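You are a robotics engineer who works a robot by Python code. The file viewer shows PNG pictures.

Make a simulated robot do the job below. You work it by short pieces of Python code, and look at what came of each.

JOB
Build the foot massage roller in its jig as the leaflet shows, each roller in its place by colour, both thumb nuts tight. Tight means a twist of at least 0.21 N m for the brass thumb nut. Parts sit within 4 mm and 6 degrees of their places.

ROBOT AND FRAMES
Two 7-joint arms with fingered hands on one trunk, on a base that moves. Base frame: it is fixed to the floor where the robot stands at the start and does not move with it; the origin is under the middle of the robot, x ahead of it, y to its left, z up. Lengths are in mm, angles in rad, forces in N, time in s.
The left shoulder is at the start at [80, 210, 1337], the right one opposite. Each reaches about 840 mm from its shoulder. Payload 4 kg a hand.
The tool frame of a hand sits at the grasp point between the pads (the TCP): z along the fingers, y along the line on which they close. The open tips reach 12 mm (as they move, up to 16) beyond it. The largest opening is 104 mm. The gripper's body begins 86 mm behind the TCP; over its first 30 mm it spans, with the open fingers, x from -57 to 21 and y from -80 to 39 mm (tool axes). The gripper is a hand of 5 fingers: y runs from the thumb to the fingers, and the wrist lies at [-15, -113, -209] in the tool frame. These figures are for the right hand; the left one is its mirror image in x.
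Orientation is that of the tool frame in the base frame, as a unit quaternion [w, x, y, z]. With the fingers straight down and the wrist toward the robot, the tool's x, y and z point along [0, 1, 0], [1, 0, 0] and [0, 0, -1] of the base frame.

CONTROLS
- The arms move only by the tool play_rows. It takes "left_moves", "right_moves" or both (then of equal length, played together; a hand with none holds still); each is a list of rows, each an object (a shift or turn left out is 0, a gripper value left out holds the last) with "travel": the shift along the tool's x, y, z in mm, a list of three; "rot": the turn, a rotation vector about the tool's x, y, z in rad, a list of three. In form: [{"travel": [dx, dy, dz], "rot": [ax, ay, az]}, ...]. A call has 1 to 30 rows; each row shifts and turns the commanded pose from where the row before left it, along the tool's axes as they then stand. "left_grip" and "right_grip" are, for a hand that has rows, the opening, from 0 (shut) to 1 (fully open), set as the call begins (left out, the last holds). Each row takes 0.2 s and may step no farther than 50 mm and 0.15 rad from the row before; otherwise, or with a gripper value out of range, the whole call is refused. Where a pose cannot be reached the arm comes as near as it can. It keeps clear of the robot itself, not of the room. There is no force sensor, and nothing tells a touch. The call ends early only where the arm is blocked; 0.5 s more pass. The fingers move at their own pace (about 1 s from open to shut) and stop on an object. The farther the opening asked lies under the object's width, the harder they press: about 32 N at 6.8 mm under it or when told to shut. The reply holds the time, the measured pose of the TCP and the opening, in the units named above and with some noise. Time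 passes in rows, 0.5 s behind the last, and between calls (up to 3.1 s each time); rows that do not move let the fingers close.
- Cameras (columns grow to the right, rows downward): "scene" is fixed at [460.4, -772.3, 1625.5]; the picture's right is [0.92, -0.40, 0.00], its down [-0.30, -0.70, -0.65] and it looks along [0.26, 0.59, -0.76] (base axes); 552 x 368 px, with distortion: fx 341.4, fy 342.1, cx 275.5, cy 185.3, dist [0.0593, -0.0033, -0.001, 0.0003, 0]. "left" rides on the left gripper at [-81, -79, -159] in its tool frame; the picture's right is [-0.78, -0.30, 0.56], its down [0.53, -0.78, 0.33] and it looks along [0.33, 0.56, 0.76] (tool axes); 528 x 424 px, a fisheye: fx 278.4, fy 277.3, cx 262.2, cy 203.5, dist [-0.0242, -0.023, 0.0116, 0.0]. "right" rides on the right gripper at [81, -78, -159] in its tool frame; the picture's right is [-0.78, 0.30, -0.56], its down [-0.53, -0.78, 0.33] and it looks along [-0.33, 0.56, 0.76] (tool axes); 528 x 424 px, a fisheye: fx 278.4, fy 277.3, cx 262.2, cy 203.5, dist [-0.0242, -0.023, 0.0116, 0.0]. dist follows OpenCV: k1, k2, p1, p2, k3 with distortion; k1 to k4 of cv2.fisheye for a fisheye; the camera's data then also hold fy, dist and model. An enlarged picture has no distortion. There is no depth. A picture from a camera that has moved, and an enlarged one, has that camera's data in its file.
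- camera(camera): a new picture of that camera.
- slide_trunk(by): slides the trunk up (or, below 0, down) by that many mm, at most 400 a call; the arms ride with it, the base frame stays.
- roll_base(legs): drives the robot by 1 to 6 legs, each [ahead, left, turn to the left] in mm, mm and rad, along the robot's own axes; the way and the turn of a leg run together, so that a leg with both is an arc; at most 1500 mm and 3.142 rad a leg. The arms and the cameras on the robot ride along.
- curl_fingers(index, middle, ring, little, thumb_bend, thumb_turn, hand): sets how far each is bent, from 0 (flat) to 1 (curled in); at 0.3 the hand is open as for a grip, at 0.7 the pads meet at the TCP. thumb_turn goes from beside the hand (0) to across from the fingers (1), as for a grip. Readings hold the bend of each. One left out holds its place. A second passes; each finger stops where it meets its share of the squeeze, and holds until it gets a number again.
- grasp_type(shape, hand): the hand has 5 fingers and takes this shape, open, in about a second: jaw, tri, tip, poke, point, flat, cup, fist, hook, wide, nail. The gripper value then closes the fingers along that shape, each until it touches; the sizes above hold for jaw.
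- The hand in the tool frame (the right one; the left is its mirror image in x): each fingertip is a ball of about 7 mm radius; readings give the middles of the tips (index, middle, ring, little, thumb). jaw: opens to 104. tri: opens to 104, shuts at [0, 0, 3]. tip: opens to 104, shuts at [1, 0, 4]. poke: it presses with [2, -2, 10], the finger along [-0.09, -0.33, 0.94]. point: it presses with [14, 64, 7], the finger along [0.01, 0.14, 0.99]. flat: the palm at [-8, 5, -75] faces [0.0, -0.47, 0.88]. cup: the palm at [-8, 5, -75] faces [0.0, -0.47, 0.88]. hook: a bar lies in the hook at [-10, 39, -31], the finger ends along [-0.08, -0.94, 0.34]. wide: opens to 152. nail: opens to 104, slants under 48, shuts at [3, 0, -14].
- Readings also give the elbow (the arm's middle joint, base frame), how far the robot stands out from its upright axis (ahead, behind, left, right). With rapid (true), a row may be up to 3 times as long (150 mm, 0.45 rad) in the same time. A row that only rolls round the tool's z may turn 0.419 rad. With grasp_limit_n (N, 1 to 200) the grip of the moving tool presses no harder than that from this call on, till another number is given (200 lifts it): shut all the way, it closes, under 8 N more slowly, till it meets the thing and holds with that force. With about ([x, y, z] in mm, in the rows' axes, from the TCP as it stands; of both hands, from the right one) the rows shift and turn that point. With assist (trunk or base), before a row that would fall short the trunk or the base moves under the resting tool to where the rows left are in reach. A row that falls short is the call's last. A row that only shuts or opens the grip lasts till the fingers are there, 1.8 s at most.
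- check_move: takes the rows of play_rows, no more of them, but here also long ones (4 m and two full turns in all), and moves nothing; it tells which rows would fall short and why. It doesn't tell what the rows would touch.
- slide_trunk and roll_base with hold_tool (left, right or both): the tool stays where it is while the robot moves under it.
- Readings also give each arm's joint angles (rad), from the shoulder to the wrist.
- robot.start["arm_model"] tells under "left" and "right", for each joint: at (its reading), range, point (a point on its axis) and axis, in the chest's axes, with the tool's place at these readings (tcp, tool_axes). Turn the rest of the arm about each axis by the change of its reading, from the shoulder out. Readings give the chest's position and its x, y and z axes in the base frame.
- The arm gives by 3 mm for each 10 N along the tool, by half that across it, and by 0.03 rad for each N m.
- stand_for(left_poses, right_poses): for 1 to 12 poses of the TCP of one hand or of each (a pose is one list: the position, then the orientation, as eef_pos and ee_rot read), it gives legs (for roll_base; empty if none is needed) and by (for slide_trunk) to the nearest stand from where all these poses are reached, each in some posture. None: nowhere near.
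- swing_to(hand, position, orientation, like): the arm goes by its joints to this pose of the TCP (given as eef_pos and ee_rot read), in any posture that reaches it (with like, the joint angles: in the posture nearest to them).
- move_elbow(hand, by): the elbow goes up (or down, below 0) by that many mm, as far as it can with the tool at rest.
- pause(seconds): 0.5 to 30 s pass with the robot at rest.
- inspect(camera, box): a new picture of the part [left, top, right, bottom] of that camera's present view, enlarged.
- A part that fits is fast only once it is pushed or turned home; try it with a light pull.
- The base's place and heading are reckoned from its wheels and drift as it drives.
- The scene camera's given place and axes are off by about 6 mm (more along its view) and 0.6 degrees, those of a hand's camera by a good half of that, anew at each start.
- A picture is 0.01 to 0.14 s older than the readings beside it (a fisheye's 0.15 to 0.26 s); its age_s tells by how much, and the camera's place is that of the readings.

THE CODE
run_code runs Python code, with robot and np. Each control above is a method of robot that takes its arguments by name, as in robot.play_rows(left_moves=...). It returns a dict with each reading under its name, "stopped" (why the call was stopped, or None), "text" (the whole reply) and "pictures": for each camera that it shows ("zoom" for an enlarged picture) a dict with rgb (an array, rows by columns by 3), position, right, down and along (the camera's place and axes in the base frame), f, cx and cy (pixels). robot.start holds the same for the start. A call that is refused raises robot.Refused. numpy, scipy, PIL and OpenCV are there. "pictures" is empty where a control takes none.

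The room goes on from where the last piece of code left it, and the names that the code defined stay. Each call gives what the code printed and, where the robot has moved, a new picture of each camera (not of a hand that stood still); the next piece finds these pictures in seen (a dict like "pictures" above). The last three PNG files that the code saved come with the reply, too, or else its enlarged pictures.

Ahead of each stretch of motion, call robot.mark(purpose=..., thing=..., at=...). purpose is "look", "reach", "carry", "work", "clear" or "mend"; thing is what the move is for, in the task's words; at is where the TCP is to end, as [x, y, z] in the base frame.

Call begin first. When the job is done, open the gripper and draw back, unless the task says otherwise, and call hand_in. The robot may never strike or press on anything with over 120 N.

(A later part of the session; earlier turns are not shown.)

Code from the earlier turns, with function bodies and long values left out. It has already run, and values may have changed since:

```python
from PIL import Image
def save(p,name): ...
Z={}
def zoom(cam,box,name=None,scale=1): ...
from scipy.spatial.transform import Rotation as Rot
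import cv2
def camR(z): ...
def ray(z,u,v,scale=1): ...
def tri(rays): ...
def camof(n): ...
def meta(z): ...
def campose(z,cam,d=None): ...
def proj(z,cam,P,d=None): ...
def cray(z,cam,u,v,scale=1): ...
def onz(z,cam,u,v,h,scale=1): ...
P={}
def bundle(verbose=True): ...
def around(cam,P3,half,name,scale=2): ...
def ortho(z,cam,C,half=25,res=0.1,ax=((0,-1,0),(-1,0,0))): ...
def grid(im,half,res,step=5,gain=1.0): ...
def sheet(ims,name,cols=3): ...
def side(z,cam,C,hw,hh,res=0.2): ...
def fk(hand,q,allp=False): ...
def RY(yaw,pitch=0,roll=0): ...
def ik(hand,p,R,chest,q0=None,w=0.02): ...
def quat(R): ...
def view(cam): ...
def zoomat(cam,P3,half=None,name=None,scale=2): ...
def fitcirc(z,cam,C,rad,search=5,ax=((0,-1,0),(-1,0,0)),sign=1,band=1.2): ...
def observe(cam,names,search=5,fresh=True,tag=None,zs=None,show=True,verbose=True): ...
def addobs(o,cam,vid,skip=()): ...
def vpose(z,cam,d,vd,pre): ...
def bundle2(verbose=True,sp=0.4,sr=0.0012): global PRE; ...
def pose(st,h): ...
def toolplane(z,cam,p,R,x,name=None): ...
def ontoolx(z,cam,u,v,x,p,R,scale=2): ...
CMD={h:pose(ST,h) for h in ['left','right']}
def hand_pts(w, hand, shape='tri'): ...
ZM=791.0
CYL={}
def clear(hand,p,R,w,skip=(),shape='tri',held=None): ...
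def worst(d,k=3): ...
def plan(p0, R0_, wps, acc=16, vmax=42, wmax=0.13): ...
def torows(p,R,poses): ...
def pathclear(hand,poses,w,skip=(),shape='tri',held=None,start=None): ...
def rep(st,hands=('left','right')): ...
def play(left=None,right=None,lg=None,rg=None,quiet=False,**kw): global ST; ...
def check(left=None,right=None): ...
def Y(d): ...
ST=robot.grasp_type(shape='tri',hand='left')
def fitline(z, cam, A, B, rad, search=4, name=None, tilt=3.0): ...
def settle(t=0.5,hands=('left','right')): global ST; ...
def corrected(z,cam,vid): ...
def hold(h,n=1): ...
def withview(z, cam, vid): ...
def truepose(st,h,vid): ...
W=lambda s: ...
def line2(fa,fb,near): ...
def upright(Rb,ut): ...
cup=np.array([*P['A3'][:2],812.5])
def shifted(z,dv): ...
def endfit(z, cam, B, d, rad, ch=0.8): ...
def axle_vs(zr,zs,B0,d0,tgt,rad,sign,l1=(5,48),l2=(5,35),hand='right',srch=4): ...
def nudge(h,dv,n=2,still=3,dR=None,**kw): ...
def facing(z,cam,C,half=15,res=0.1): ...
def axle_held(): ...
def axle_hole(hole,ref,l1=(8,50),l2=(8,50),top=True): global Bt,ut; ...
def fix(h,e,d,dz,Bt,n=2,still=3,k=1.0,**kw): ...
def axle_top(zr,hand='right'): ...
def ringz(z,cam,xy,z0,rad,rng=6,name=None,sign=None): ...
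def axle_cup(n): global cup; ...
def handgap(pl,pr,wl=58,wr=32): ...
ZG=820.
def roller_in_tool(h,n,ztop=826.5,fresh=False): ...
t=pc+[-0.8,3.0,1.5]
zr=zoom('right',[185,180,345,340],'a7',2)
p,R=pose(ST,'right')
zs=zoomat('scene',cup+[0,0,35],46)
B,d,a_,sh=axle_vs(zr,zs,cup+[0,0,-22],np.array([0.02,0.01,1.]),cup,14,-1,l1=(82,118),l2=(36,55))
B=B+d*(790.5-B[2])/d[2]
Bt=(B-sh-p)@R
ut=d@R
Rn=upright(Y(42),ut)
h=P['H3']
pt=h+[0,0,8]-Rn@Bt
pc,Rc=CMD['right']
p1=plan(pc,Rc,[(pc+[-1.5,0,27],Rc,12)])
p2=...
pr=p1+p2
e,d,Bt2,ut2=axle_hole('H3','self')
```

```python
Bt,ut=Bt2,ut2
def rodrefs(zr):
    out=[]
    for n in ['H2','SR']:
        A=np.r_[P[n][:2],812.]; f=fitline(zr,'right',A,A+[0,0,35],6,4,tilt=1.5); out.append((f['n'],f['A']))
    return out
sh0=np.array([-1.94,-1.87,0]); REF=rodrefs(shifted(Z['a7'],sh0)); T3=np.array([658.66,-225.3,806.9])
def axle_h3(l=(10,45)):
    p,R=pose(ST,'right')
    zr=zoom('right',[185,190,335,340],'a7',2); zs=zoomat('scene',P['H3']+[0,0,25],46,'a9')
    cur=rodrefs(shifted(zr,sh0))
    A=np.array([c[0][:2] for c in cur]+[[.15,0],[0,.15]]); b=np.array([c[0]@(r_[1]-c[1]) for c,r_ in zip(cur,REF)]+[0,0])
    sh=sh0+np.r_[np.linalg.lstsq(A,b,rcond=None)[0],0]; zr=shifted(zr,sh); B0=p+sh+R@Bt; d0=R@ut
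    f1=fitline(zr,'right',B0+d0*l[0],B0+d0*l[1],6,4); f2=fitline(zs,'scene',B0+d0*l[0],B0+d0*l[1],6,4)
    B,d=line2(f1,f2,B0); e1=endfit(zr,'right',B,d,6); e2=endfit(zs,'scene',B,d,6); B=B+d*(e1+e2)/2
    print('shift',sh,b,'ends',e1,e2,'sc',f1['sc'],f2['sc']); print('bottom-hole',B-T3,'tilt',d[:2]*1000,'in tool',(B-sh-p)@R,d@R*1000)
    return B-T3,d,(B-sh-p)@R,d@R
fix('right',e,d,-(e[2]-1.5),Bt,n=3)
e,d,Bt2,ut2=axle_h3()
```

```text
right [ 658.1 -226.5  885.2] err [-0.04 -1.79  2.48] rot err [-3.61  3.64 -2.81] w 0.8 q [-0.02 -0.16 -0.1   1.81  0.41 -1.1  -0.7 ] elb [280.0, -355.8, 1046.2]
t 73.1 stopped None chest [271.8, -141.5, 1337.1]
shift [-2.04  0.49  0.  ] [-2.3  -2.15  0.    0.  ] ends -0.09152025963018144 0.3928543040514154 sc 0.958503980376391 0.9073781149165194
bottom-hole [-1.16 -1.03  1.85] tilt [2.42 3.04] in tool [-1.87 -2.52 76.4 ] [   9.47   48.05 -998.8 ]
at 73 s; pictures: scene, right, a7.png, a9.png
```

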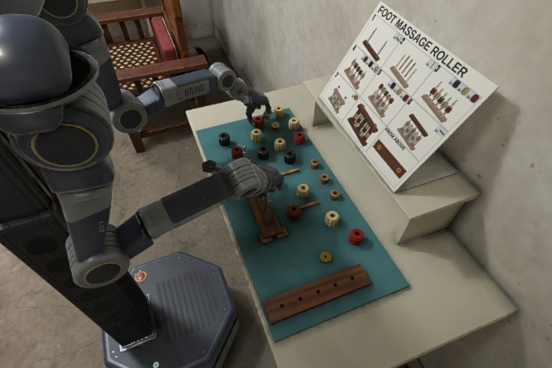

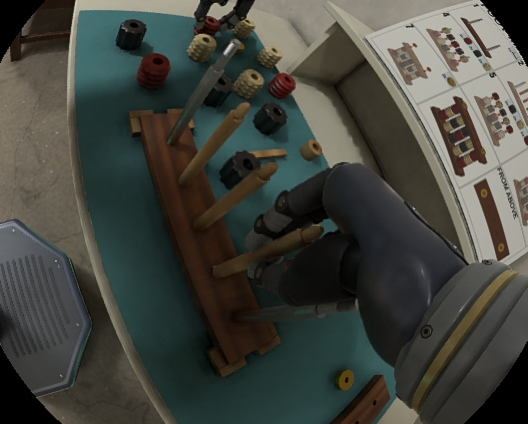

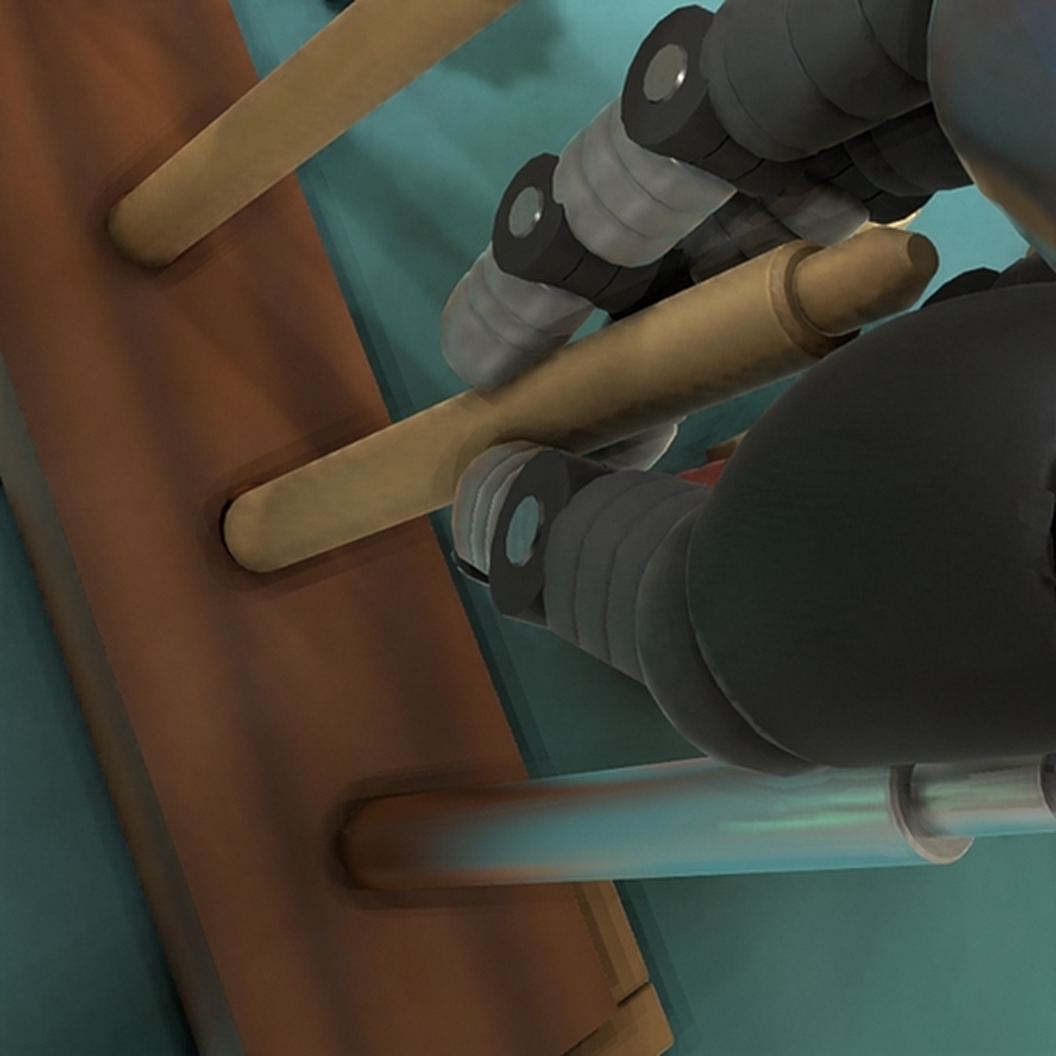

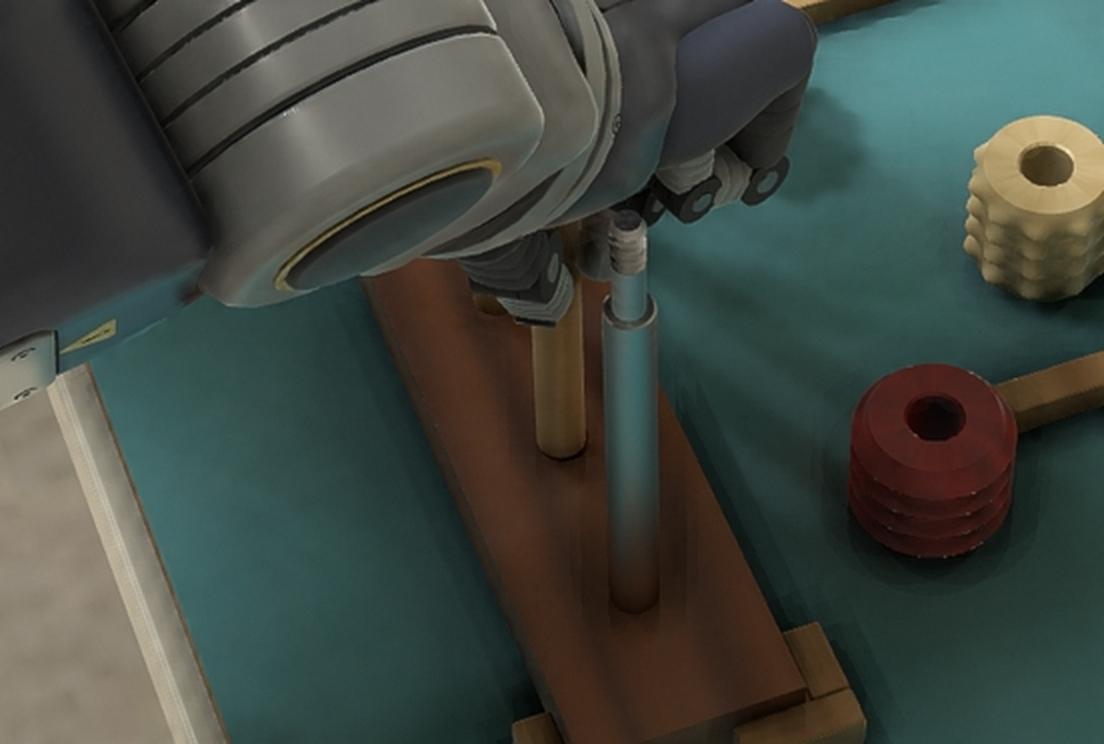

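```python
Bt,ut=Bt2,ut2
robot.mark(purpose='work',thing='wooden axle',at=[658,-225,870])
pc,Rc=CMD['right']
ps=[(pc+np.array(v),Rc) for v in [(0.9,1.0,-0.8),(0.9,1.0,-2),(0.9,1.0,-3.3),(0.9,1.0,-4.6)]]
play(right=ps+[ps[-1]]*2)
e,d,Bt2,ut2=axle_h3((14,45))
```

```text
right [ 659.8 -224.9  880.1] err [ 0.76 -1.19  1.98] rot err [-2.8   5.47 -2.76] w 0.8 q [-0.03 -0.16 -0.1   1.8   0.41 -1.09 -0.7 ] elb [281.2, -355.0, 1045.6]
t 74.6 stopped None chest [271.8, -141.5, 1337.1]
shift [-0.4   0.68  0.  ] [-1.9  -3.03  0.    0.  ] ends 3.1857810353933402 1.2064276787751822 sc 0.9604617050513 0.8948067070101589
bottom-hole [ 0.11  0.17 -1.04] tilt [1.79 9.42] in tool [-1.05 -4.29 74.12] [  16.46   51.02 -998.56]
at 75 s; pictures: scene, right, a7.png, a9.png
```

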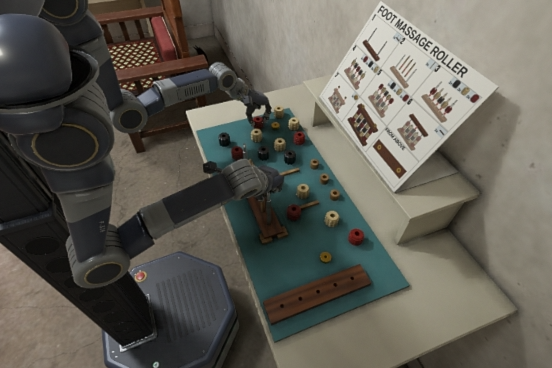

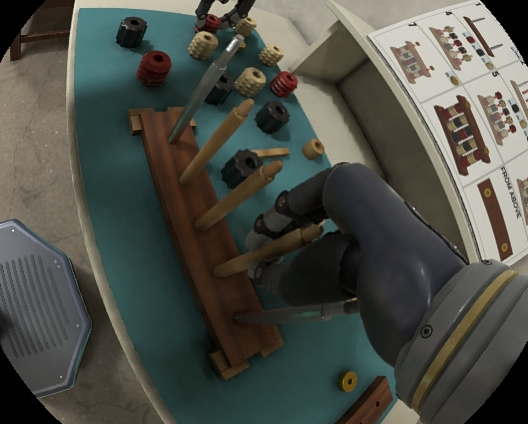

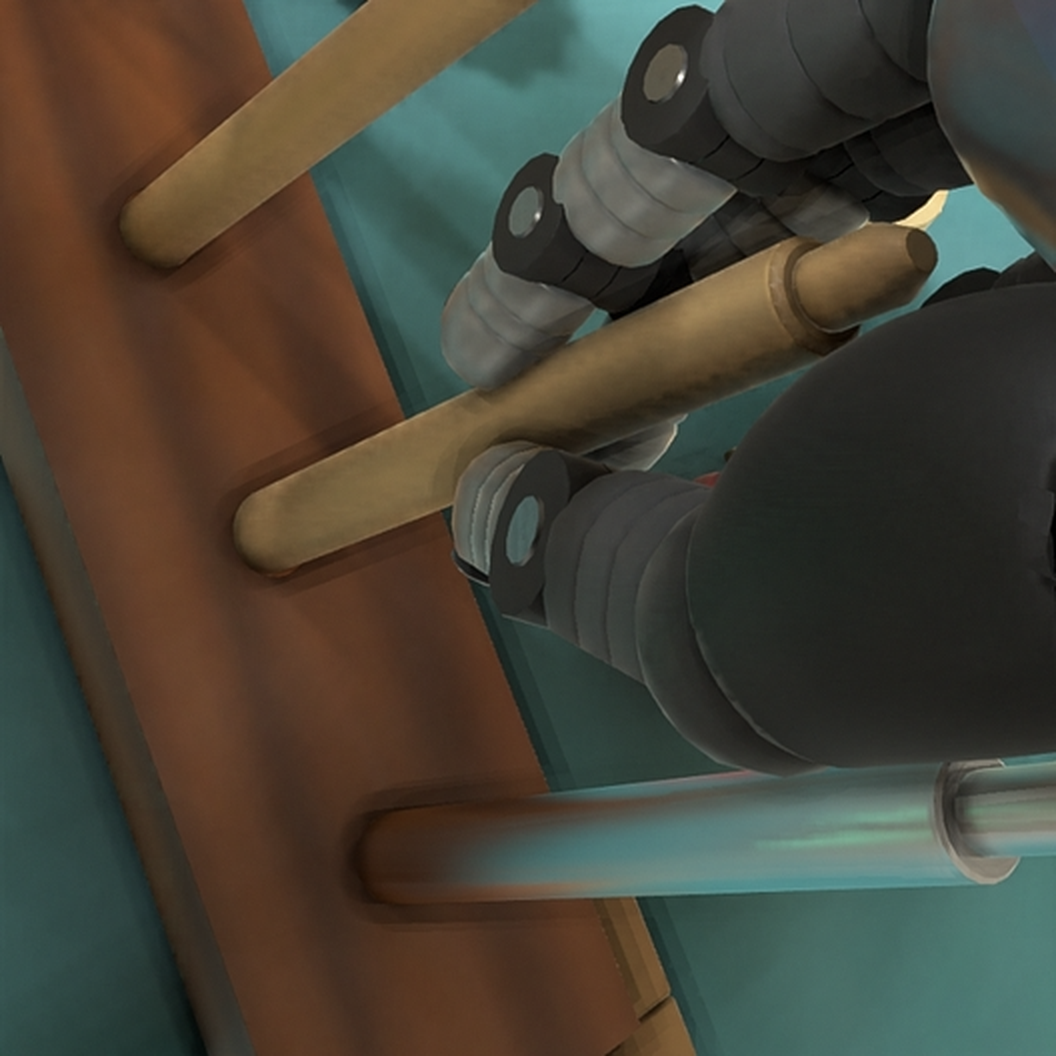

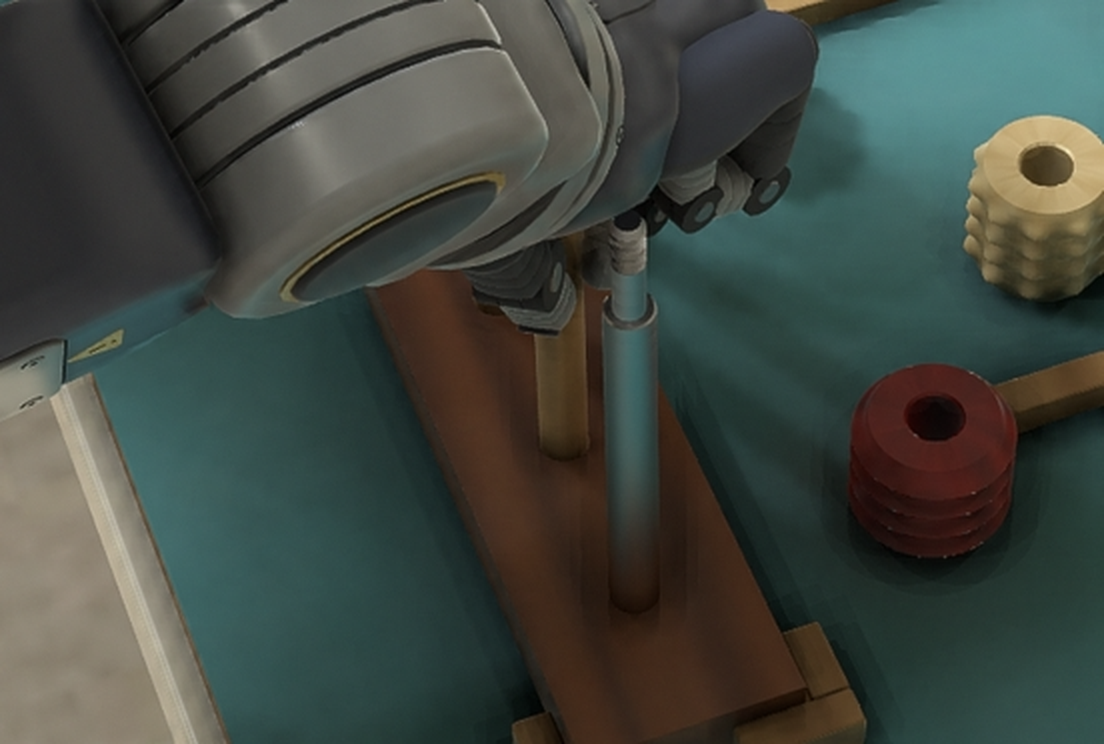

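```python
pc,Rc=CMD['right']
ps=[(pc+np.array(v),Rc) for v in [(-0.2,-0.3,-3.5),(-0.5,-0.6,-7.5),(-0.9,-0.6,-11),(-1.2,-0.6,-13.5)]]
play(right=ps)
zoom('right',[185,190,335,340],'a7',2)
robot.mark(purpose='clear',thing='wooden axle',at=[658,-225,955])
pc,Rc=CMD['right']
play(right=[(pc+[0.5,0,2.0],Rc)]*4,rg=32,grasp_limit_n=200)
CYL['X3']=(P['H3'][:2].copy(),6,ZM,931)
zoom('right',[185,190,335,340],'a8',2)
CYL.pop('R1')
for h,names in [('right',['R4','R5','C5','C6','K4']),('left',['C3','K2','C4','K3','R2','R3','C2','K1','C1','K4'])]:
    for n in names:
        s=1 if h=='right' else -1
        print(h,n,[(y*s,)+worst(clear(h,np.r_[P[n][:2],ZG],Y(y*s),56,skip=[n,'mat']),1)[0] for y in (-30,0,20,40,60,80,100)])
```

```text
right [ 660.9 -225.7  869.3] err [ 3.06 -1.39  4.68] rot err [ 0.43 -6.97 -1.13] w 1.9 q [-0.02 -0.16 -0.1   1.76  0.43 -1.05 -0.73] elb [279.2, -355.9, 1043.2]
t 75.7 stopped None chest [272.2, -140.7, 1336.2]
right [ 660.  -225.6  867.9] err [ 1.66 -1.29  1.28] rot err [-3.43 -0.87 -1.07] w 29.2 q [-0.02 -0.17 -0.1   1.76  0.43 -1.05 -0.73] elb [279.2, -355.9, 1043.2]
t 77.0 stopped None chest [273.4, -142.2, 1335.7]
right R4 [(-30, 'SRt', -14.6), (0, 'SRt', -21.6), (20, 'SRt', -3.5), (40, 'rail', 9.9), (60, 'C5', 13.1), (80, 'C5', 19.4), (100, 'C5', 22.3)]
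right R5 [(-30, 'C6', 32.3), (0, 'N2', 46.4), (20, 'shelf', 39.7), (40, 'shelf', 34.8), (60, 'shelf', 31.4), (80, 'C6', 19.5), (100, 'shelf', -0.6)]
right C5 [(-30, 'R4', 30.2), (0, 'A2cup', 29.6), (20, 'R4', 21.6), (40, 'R4', 16.0), (60, 'R4', 18.1), (80, 'R4', 26.9), (100, 'K4', 32.6)]
right C6 [(-30, 'R5', 18.3), (0, 'R5', 21.4), (20, 'R5', 27.1), (40, 'R5', 31.2), (60, 'A3cup', 33.9), (80, 'R5', 26.4), (100, 'R5', 18.2)]
right K4 [(-30, 'X1', -18.4), (0, 'X1', -15.8), (20, 'X2', -12.1), (40, 'X2', -2.7), (60, 'rail', 11.3), (80, 'rail', 22.2), (100, 'rail', 14.6)]
left C3 [(30, 'N1', 31.8), (0, 'N1', 32.0), (-20, 'C4', 28.0), (-40, 'C4', 21.1), (-60, 'C4', 20.8), (-80, 'K2', 18.6), (-100, 'K2', 18.4)]
left K2 [(30, 'C4', -1.6), (0, 'C4', -2.6), (-20, 'C4', 3.3), (-40, 'K3', 17.3), (-60, 'C4', 17.8), (-80, 'C4', 20.8), (-100, 'C4', 24.3)]
left C4 [(30, 'K2', 6.9), (0, 'K2', 4.2), (-20, 'R2', 5.9), (-40, 'K3', 11.1), (-60, 'K3', -1.1), (-80, 'K3', -3.4), (-100, 'K3', -4.4)]
left K3 [(30, 'C4', 17.5), (0, 'C4', 21.4), (-20, 'A1cup', 23.8), (-40, 'C4', 20.6), (-60, 'C4', 9.6), (-80, 'C4', 3.6), (-100, 'C4', 6.6)]
left R2 [(30, 'C4', 18.6), (0, 'C4', 10.9), (-20, 'C4', 15.4), (-40, 'shelf', 24.0), (-60, 'shelf', 18.1), (-80, 'shelf', 1.8), (-100, 'shelf', -18.8)]
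left R3 [(30, 'SLt', 17.7), (0, 'K2', 17.8), (-20, 'K2', 15.9), (-40, 'K2', 15.1), (-60, 'rail', 19.4), (-80, 'rail', 17.2), (-100, 'rail', 16.8)]
left C2 [(30, 'panelL', 15.6), (0, 'panelL', 6.4), (-20, 'panelL', 5.9), (-40, 'panelL', 11.6), (-60, 'panelL', 1.7), (-80, 'shelf', 0.8), (-100, 'shelf', -14.1)]
left K1 [(30, 'R3', 50.9), (0, 'C3', 39.6), (-20, 'R3', 34.6), (-40, 'R3', 20.3), (-60, 'R3', 11.2), (-80, 'R3', 11.1), (-100, 'R3', 11.2)]
left C1 [(30, 'N1', 18.6), (0, 'N1', 34.9), (-20, 'C2', 36.5), (-40, 'C2', 22.6), (-60, 'C2', 14.5), (-80, 'C2', 14.3), (-100, 'C2', 15.3)]
left K4 [(30, 'X1', -16.1), (0, 'X1', -18.2), (-20, 'SLt', -19.5), (-40, 'SLt', -11.8), (-60, 'SLt', 8.2), (-80, 'SLt', 19.4), (-100, 'rail', 16.3)]
at 77 s; pictures: scene, right, a7.png, a8.png
```

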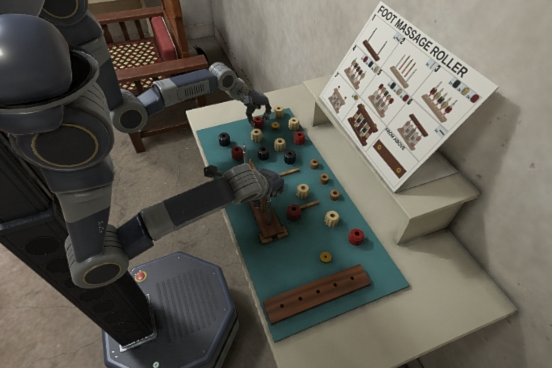

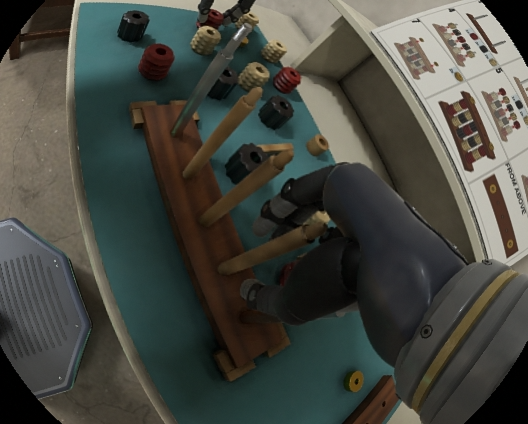

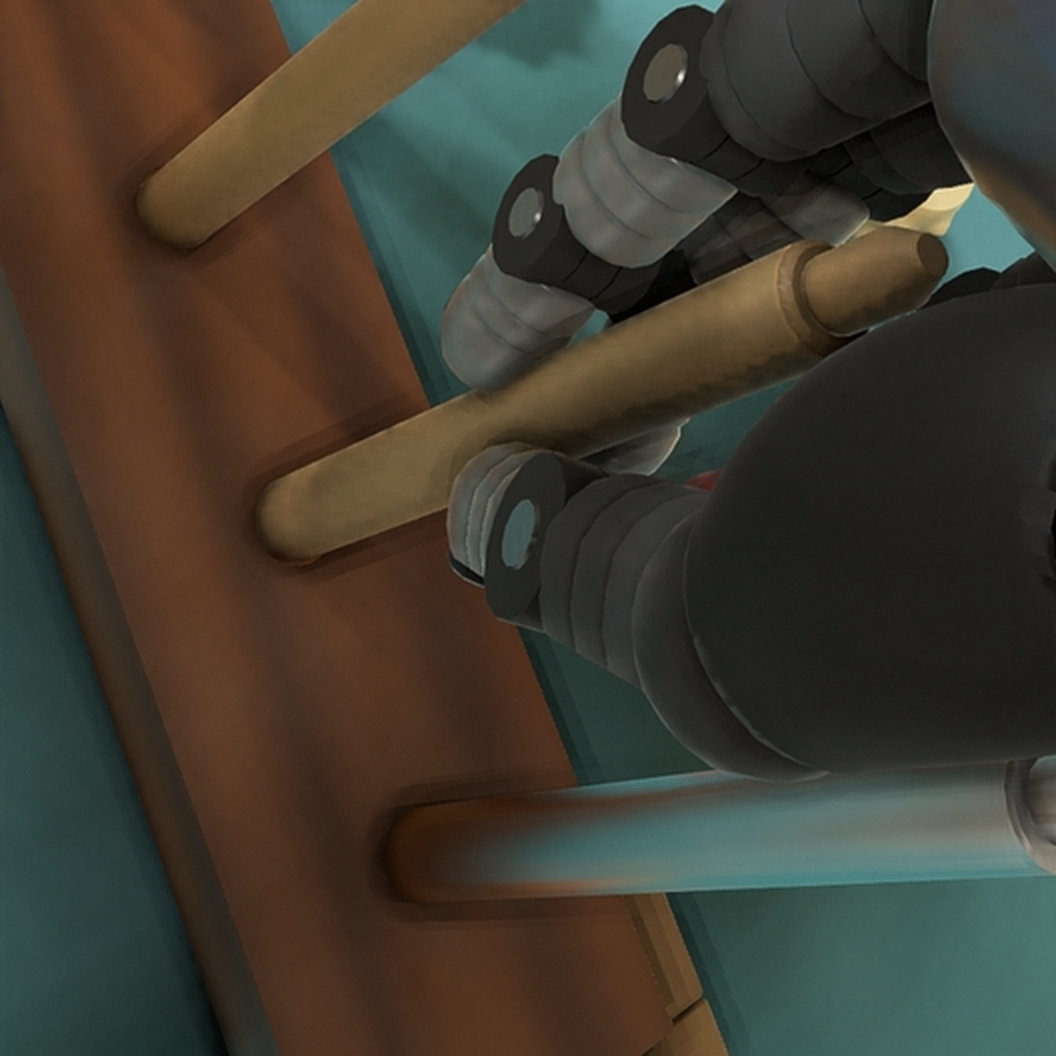

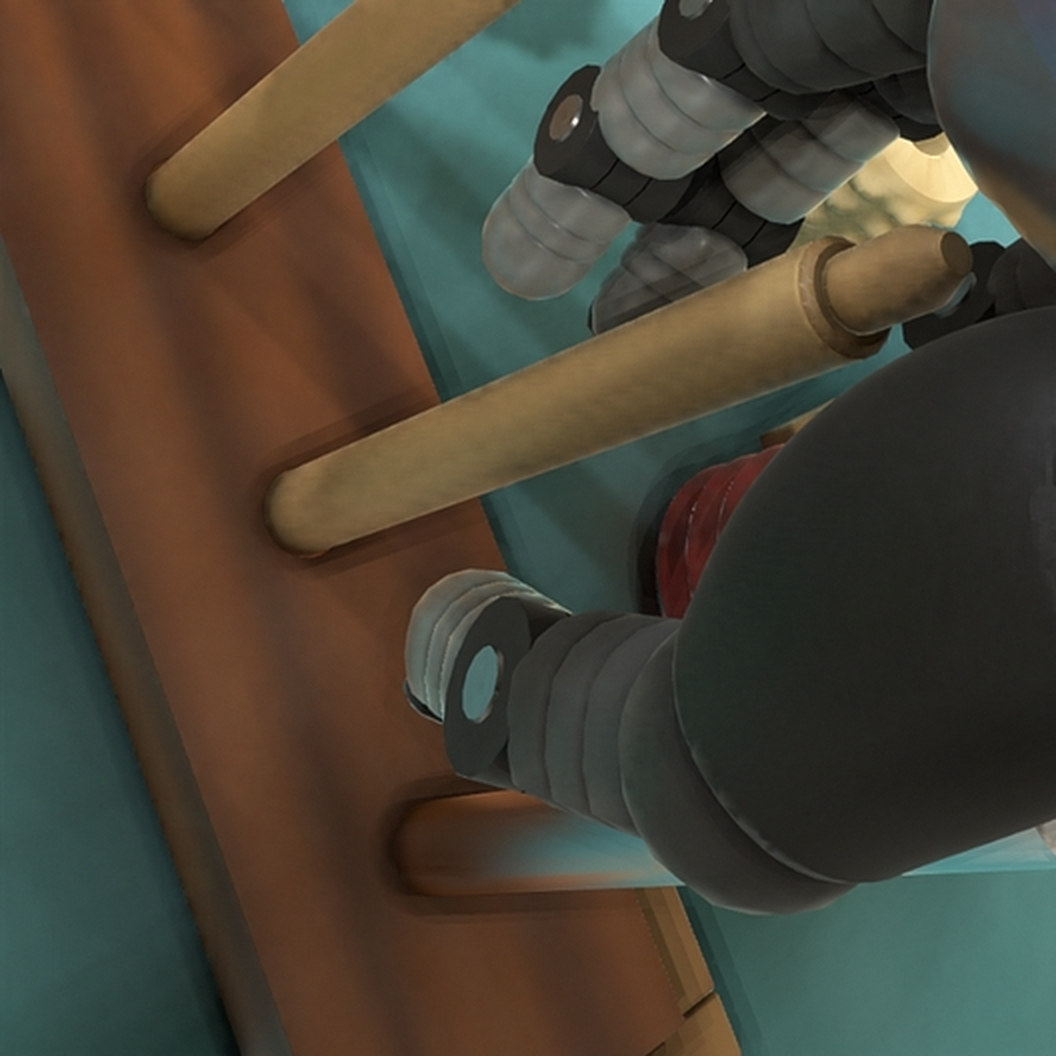

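```python
RODS={'X1':np.array([661.92,-129.40]),'X2':np.array([660.30,-177.35]),'X3':np.array([658.66,-225.30])}
RODS['SL']=2*RODS['X1']-RODS['X2']; RODS['SR']=2*RODS['X3']-RODS['X2']
TOP={'SL':947.5,'SR':947.5,'X1':931.,'X2':931.,'X3':931.}; STACK={k:0 for k in RODS}; ZR=806.9
for k in RODS:
    CYL[k]=(RODS[k].copy(),6,ZM,917.5); CYL[k+'t']=(RODS[k].copy(),4,ZM,TOP[k])
HELD={'left':dict(name='R1',top=np.array([2.66,-2.63,-6.2]),up=pose(ST,'left')[1].T@np.array([0,0,1.])),'right':None}
def roller_pts(h):
    H=HELD[h]; th=np.linspace(0,2*np.pi,16,endpoint=False)
    pts=[H['top']+[16.5*np.cos(t),16.5*np.sin(t),dz] for t in th for dz in (3,18,33)]
    return np.array(pts),np.full(len(pts),3.)
def place_pose(h,rod,yaw,zb):
    H=HELD[h]; Rn=upright(Y(yaw),H['up']); bt=H['top']-36*H['up']
    return np.r_[RODS[rod],zb]-Rn@bt,Rn
def low_z(h,rod,yaw):
    # lowest height of the roller's foot that keeps the hand clear
    seat=ZR+36*STACK[rod]
    for zb in np.arange(seat+1,935,1.):
        pt,Rn=place_pose(h,rod,yaw,zb); c=clear(h,pt,Rn,50)
        if min(c.values())>3.5 and TOP[rod]-pt[2]<64: return zb,worst(c,2)
    return None,worst(c,2)
def sync(a,b,ha,hb,gap=45,wa=56,wb=45):
    # delay b until the two hands keep their distance
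    for dly in range(0,25):
        bb=[CMD[hb]]*dly+list(b); n=max(len(a),len(bb)); aa=list(a)+[a[-1]]*(n-len(a)); bb=bb+[bb[-1]]*(n-len(bb))
        g=min(handgap(*((x,y,wa,wb) if ha=='left' else (y,x,wb,wa))) for x,y in zip(aa,bb))
        if g>=gap: break
    return aa,bb,dly,g
def pick_path(h,n,yaw,rise=True,zsafe=968,via=None):
    pc,Rc=CMD[h]; Rn=Y(yaw); t=np.r_[P[n][:2]+POFF[h],ZG]-Rn@[0.8 if h=='left' else -0.5,-0.5,0]
    w=[]
    if rise and pc[2]<zsafe: w.append((np.r_[pc[:2],zsafe+6],Rc,42,14))
    if via is not None: w+=via
    else:
        dv=t[:2]-pc[:2]; L=np.linalg.norm(dv)
        w.append((np.r_[pc[:2]+dv*min(0.8,max(0.55,95/L)),zsafe+4],Rot.from_rotvec(Rot.from_matrix(Rn@Rc.T).as_rotvec()*.8).as_matrix()@Rc,42,45))
    w+=[(t+[0,0,62],Rn,38,25),(t,Rn,20)]
    return plan(pc,Rc,w)
def carry_path(h,rod,yaw,gap=5,zs=995):
    pc,Rc=CMD[h]; pt,Rn=place_pose(h,rod,yaw,TOP[rod]+gap); dv=pt[:2]-pc[:2]; L=np.linalg.norm(dv); u=dv/L
    zs=max(zs,pt[2]+10)
    w=[(pc+[0,0,62],Rc,36,22),(np.r_[pt[:2]-u*min(70,L*.85),zs],Rn,42,35),(np.r_[pt[:2],zs],Rn,30,12),(pt,Rn,14)]
    return plan(pc,Rc,w)
POFF={'left':np.array([1.0,-0.5]),'right':np.array([1.0,0.])}
for yaw in (-20,-30,-38,-45): print('SL',yaw,low_z('left','SL',yaw),'X1',low_z('left','X1',yaw))
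pa=pick_path('right','R5',25); pb=carry_path('left','SL',-30)
print(pathclear('right',pa,lambda k:min(58,30+max(0,k-1)*8),skip=['mat']),pathclear('left',pb,34,held=roller_pts('left'),skip=['mat']))
aa,bb,dly,g=sync(pa,pb,'right','left'); print(len(pa),len(pb),dly,g); check(left=bb,right=aa)
```

```text
SL -20 (np.float64(853.9), [('SL', 9.2), ('SLt', 10.8)]) X1 (np.float64(870.9), [('SLt', 3.8), ('X1t', 11.7)])
SL -30 (np.float64(853.9), [('SL', 9.2), ('SLt', 10.8)]) X1 (np.float64(837.9), [('SL', 5.2), ('SLt', 5.7)])
SL -38 (np.float64(853.9), [('SL', 9.2), ('SLt', 10.8)]) X1 (np.float64(837.9), [('X1', 8.8), ('SL', 9.1)])
SL -45 (np.float64(853.9), [('SL', 9.2), ('SLt', 10.8)]) X1 (np.float64(837.9), [('X1', 8.8), ('X1t', 10.8)])
[('X3', 7.9), ('R5', 8.5), ('SR', 8.8), ('SRt', 9.6)] [('SLt', 11.7), ('N1', 15.7), ('C3', 25.3), ('C1', 27.5)]
15 12 0 191.41419132434345
every row is in reach
left fingertips at the last pose, as now bent (base frame): [[677.0, -102.0, 978.0], [687.0, -89.0, 978.0], [672.0, -61.0, 1047.0], [677.0, -50.0, 1053.0], [640.0, -73.0, 979.0]]
right fingertips at the last pose, as now bent (base frame): [[878.0, -393.0, 817.0], [885.0, -409.0, 817.0], [865.0, -436.0, 879.0], [869.0, -447.0, 883.0], [839.0, -421.0, 818.0]]
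at 77 s; pictures: scene
```

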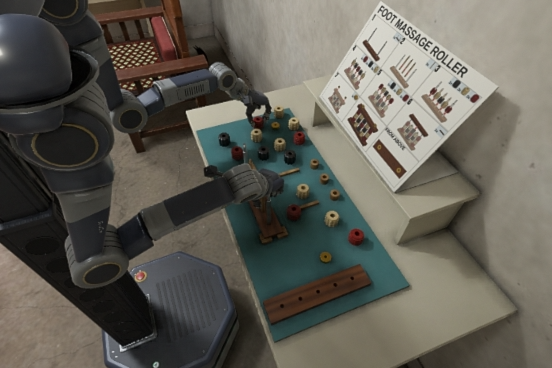

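```python
robot.mark(purpose='carry',thing='red roller',at=[float(x) for x in bb[-1][0]])
play(left=bb,right=aa+[aa[-1]]*2,rg=58)
def align(h,rod,zr=None):
    # shift of the hand camera's view from the rods' silhouettes
    rows=[];ims=[]
    order=['SL','X1','X2','X3','SR']; i0=order.index(rod); s=1 if h=='left' else -1
    for i in [i0,i0+s,i0+2*s,i0-s,i0+3*s]:
        if not 0<=i<5: continue
        k=order[i]; z0=ZR+36*STACK[k]+(6 if STACK[k] else 4); z1=(TOP[k]-33 if k[0]=='S' else TOP[k]-30) if k==rod else 910
        z0=max(z0,z1-55)
        if z1-z0<14: continue
        A=np.r_[RODS[k],z0];B=np.r_[RODS[k],z1]; z=zoomat(h,(A+B)/2,45)
        if z is None: continue
        f=fitline(z,h,A,B,6,5,tilt=1.6); ok=f['sc']>0.74 and abs(f['r']-6)<0.3
        ims.append(cv2.resize(f['vis'],(100,200)))
        m=(f['a']+f['b'])/2
        if ok: rows.append((f['n'][:2],-m,k,f['b']-f['a']))
        print('  ',k,'off %.2f tilt %.2f r %.2f sc %.2f'%(m,f['b']-f['a'],f['r'],f['sc']),ok)
    A=np.array([r_[0] for r_ in rows]+[[.12,0],[0,.12]]); b=np.array([r_[1] for r_ in rows]+[0,0])
    sh=np.linalg.lstsq(A,b,rcond=None)[0]; print('  shift',sh,'res',(A@sh-b)[:-2])
    return np.r_[sh,0],ims
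def inhand(h):
    H=HELD[h]; p,R=pose(ST,h); z=zoom(h,[205,190,325,310],None)
    up=R@H['up']; e1=np.cross(up,[1,0,0]); e1/=np.linalg.norm(e1); e2=np.cross(e1,up)
    Pw,rr,inl,sc,vis=fitcirc(z,h,p+R@H['top'],6.8,4,ax=(e1,e2)); t=(Pw-p)@R
    im=z['rgb'].copy(); th=np.linspace(0,2*np.pi,40)
    for dz,rad in [(0,16),(-31.5,19.5)]:
        for uv in proj(z,h,Pw+up*dz+rad*(np.cos(th)[:,None]*e1+np.sin(th)[:,None]*e2)): cv2.circle(im,(int(round(uv[0])),int(round(uv[1]))),1,(0,255,255),-1)
    print('  in hand',t,'moved',t-H['top'],'R %.2f inl %.2f'%(rr,inl)); return t,im
def look(h,rod):
    sh,ims=align(h,rod); t,im=inhand(h); H=HELD[h]; p,R=pose(ST,h)
    bt=p+sh+R@(t-36*H['up']); e=bt-np.r_[RODS[rod],TOP[rod]]; print('  foot - rod tip',e)
    zs=zoomat('scene',np.r_[RODS[rod],TOP[rod]+5],46); s=zs['rgb'].copy(); th=np.linspace(0,2*np.pi,40)
    for dz,rad in [(4.5,19.5),(36,16)]:
        for uv in proj(zs,'scene',bt+[0,0,dz]+rad*np.c_[np.cos(th),np.sin(th),0*th]): cv2.circle(s,(int(round(uv[0])),int(round(uv[1]))),0,(0,255,255),-1)
    s=cv2.resize(s[66:306,156:396],(528,528),interpolation=cv2.INTER_CUBIC)
    Image.fromarray(np.hstack([im,s])).save('look.png'); return e,t
e,t=look('left','SL')
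gr,_,_=roller_in_tool('right','R5')
```

```text
left [664.2 -84.2 985. ] err [-0.27  0.86  2.71] rot err [ 3.57  0.68 -4.44] w 30.6 q [-0.17 -0.01 -0.18  2.06  0.1  -1.42 -0.15] elb [331.0, 77.0, 1035.7]
right [ 861.3 -411.4  820.2] err [ 1.68 -1.61  0.2 ] rot err [-0.46 -4.45  2.85] w 56.9 q [ 0.23  0.52  0.09  0.87  0.48 -0.95 -0.97] elb [477.8, -381.6, 1065.0]
t 81.3 stopped None chest [273.2, -141.4, 1335.6]
  shift [0. 0.] res []
  in hand [ 0.37 -4.45 -6.2 ] moved [-2.29 -1.82  0.  ] R 6.78 inl 0.79
  foot - rod tip [-3.01 -0.09  7.72]
right R5 in tool [ 1.39 -0.41 -6.3 ] R 6.79 0.9166666666666666
at 81 s; pictures: scene, right, left, look.png, b_right.png
```

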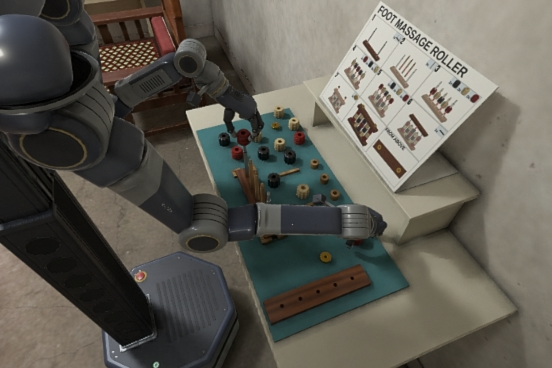

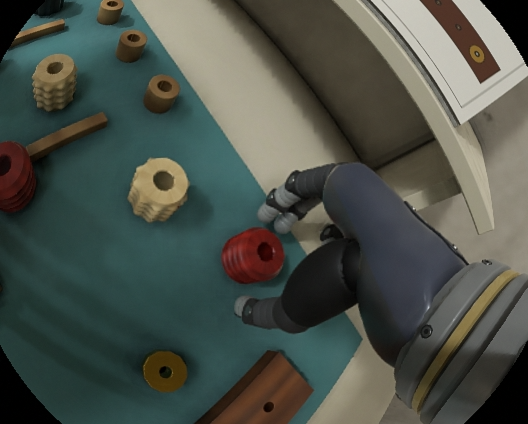

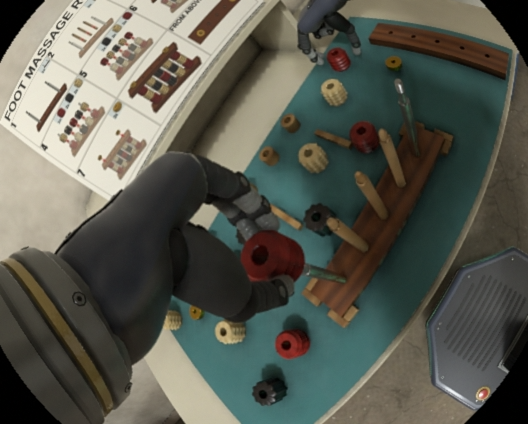

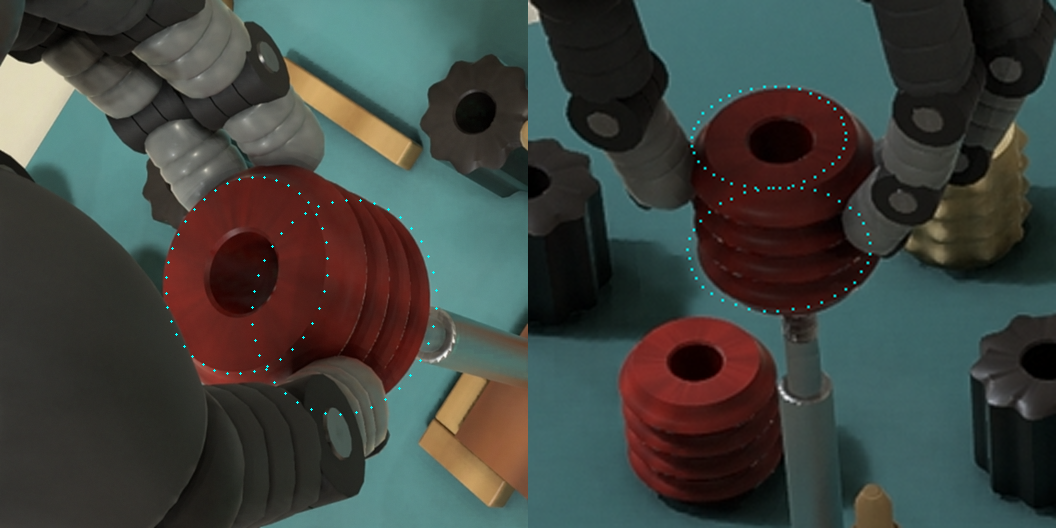

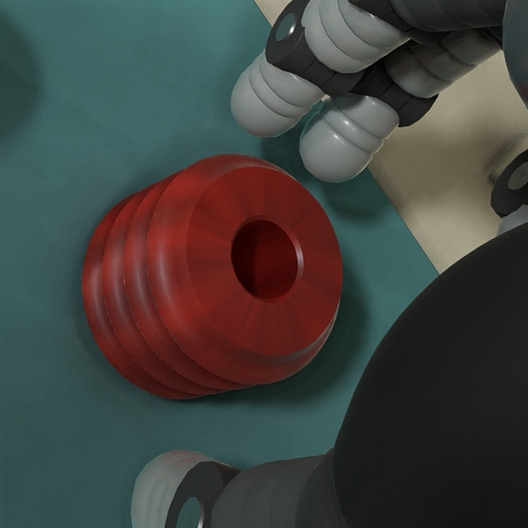

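```python
MOUNT={}
for h in ('left','right'):
    z=robot.start['pictures'][h]; p,R=pose(robot.start,h)
    s=1 if h=='right' else -1
    M=np.array([[-0.778,0.296*s,-0.556*s],[-0.533*s,-0.778,0.333],[-0.334*s,0.555,0.762]]).T
    u_,_,vt=np.linalg.svd(M); MOUNT[h]=(np.array([81.*s,-78.5,-159.]),u_@vt)
    print(h,(z['position']-p)@R,np.round(R.T@camR(z)*1000),np.round(MOUNT[h][1]*1000))
    z=view(h); p,R=pose(ST,h); print('  now',(z['position']-p)@R,Rot.from_matrix(R.T@camR(z)@MOUNT[h][1].T).as_rotvec()*1000)
def cpose(z,h):
    R=camR(z)@MOUNT[h][1].T; return np.array(z['position'])-R@MOUNT[h][0],R
```

```text
left [ -78.98  -77.92 -158.  ] [[-778.  533.  334.]
 [-293. -777.  557.]
 [ 556.  335.  761.]] [[-777.  533.  334.]
 [-295. -778.  555.]
 [ 555.  333.  762.]]
  now [ -80.01  -80.06 -158.03] [-1.57 -0.8   1.6 ]
right [  82.22  -77.98 -158.79] [[-777. -533. -335.]
 [ 295. -779.  554.]
 [-556.  331.  762.]] [[-777. -533. -334.]
 [ 295. -778.  555.]
 [-555.  333.  762.]]
  now [  80.8   -79.26 -159.19] [-0.69 -1.71 -0.14]
at 81 s; pictures: none, as the robot has not moved
```

```python
def bore_in_tool(h,top,up,search=5):
    z=zoom(h,[205,190,325,310],None); p,R=cpose(z,h)
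    upw=R@up; e1=np.cross(upw,[1,0,0]); e1/=np.linalg.norm(e1); e2=np.cross(e1,upw)
    Pw,rr,inl,sc,vis=fitcirc(z,h,p+R@top,6.8,search,ax=(e1,e2)); t=(Pw-p)@R
    im=z['rgb'].copy(); th=np.linspace(0,2*np.pi,40)
    for dz,rad in [(0,16),(-31.5,19.2)]:
        for uv in proj(z,h,Pw+upw*dz+rad*(np.cos(th)[:,None]*e1+np.sin(th)[:,None]*e2)): cv2.circle(im,(int(round(uv[0])),int(round(uv[1]))),1,(0,255,255),-1)
    return t,im,rr,inl,p,R
def inhand(h):
    H=HELD[h]; t,im,rr,inl,p,R=bore_in_tool(h,H['top'],H['up'])
    print('  in hand',t,'moved',t-H['top'],'R %.2f inl %.2f'%(rr,inl)); return t,im,p,R
def look(h,rod,extra=None):
    view(h); sh,ims=align(h,rod); t,im,p,R=inhand(h); H=HELD[h]
    bt=p+sh+R@(t-36*H['up']); e=bt-np.r_[RODS[rod],TOP[rod]]; e[2]+=(pose(ST,h)[0][2]+CMD[h][0][2]-2*p[2])/3; print('  foot - rod tip',e)
    zs=zoomat('scene',np.r_[RODS[rod],TOP[rod]+5],46); s=cv2.resize(zs['rgb'][96:276,186:366],(540,540),interpolation=cv2.INTER_CUBIC); th=np.linspace(0,2*np.pi,40)
    s=np.clip(s*1.4,0,255).astype(np.uint8)
    for dz,rad in [(4.5,19.2),(36,16)]:
        for uv in proj(zs,'scene',np.r_[RODS[rod],TOP[rod]]+e+[0,0,dz]+rad*np.c_[np.cos(th),np.sin(th),0*th]): cv2.circle(s,(int(round((uv[0]-186+.5)*3)),int(round((uv[1]-96+.5)*3))),1,(0,255,255),-1)
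    L=[im,s[6:534,6:534]]+([extra] if extra is not None else [])
    Image.fromarray(cv2.resize(np.hstack(L),None,fx=.72,fy=.72,interpolation=cv2.INTER_AREA)).save('look.png'); return e,t
e,t=look('left','SL')
```

```text
SL off -1.40 tilt -0.00 r 6.00 sc 0.83 True
   X1 off -0.70 tilt -0.00 r 6.10 sc 0.97 True
   X2 off 0.10 tilt -0.00 r 6.10 sc 0.97 True
   X3 off -0.00 tilt -0.00 r 6.10 sc 0.97 True
  shift [ 1.22 -0.92] res [-0.15  0.06  0.28 -0.25]
  in hand [ 0.12 -2.79 -6.2 ] moved [-2.54 -0.16 -0.  ] R 6.81 inl 0.79
  foot - rod tip [-1.1  -0.86  6.51]
at 81 s; pictures: look.png
```

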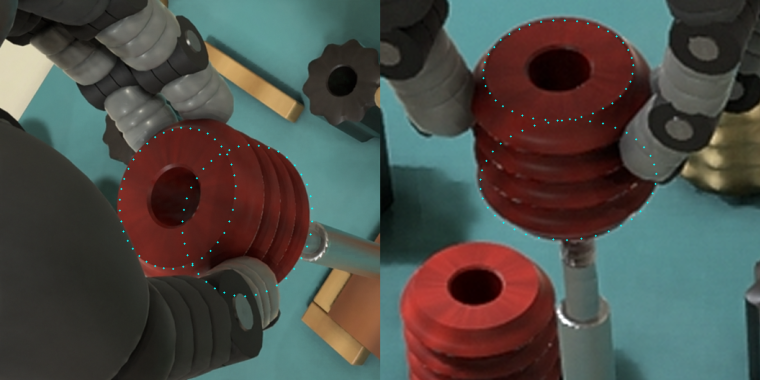

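```python
def down_path(h,rod,yaw,e):
    pc,Rc=CMD[h]; zb,w=low_z(h,rod,yaw); foot=TOP[rod]+e[2]; c=pc-[e[0],e[1],0]
    z=lambda f:c+[0,0,f-foot]
    W=[(z(max(TOP[rod]+2,foot-4)),Rc,10,2),(z(911),Rc,15,3)]
    if zb<908: W.append((z(zb),Rc,24))
    else: W=[W[0],(z(zb),Rc,15)]
    print('  down to foot',zb,w); return plan(pc,Rc,W,acc=12)
def grabbed(h,n):
    z=zoom(h,[205,190,325,310],None); p,R=cpose(z,h); zt=(p[2]+pose(ST,h)[0][2]+CMD[h][0][2])/3
    up=(R.T+pose(ST,h)[1].T)@np.array([0,0,.5]); up/=np.linalg.norm(up)
    t,im,rr,inl,p,R=bore_in_tool(h,np.array([0,-1,zt-826.5]),up,7)
    HELD[h]=dict(name=n,top=t,up=up); CYL.pop(n,None); print(h,n,'held at',t,'R %.2f inl %.2f'%(rr,inl),'w',ST[h+'_grip_width']); return im
HELD['left']['top']=t
pd=down_path('left','SL',-30,e)
play(left=pd,right=hold('right',len(pd)),rg=0,grasp_limit_n=8)
im=grabbed('right','R5'); t,im2,_,_=inhand('left')
Image.fromarray(cv2.resize(np.hstack([im2,im]),None,fx=.7,fy=.7,interpolation=cv2.INTER_AREA)).save('look.png')
```

```text
down to foot 853.9 [('SL', 11.8), ('SLt', 12.7)]
left [665.  -83.8 882. ] err [-0.58  0.39 -0.19] rot err [ 3.57  0.68 -4.44] w 30.8 q [-0.16 -0.14 -0.17  1.81  0.11 -1.05 -0.23] elb [293.1, 81.4, 1042.6]
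right [ 861.2 -411.1  820.3] err [ 1.58 -1.31  0.3 ] rot err [-3.22 -5.06  2.85] w 31.3 q [ 0.23  0.52  0.09  0.87  0.48 -0.94 -0.97] elb [477.8, -381.6, 1065.0]
t 83.2 stopped None chest [272.9, -141.0, 1335.6]
right R5 held at [ 1.82 -3.5  -6.22] R 6.81 inl 0.82 w 31.3
  in hand [ 0.53 -1.83 -6.2 ] moved [ 0.41  0.96 -0.  ] R 6.68 inl 0.24
at 83 s; pictures: scene, right, left, look.png
```

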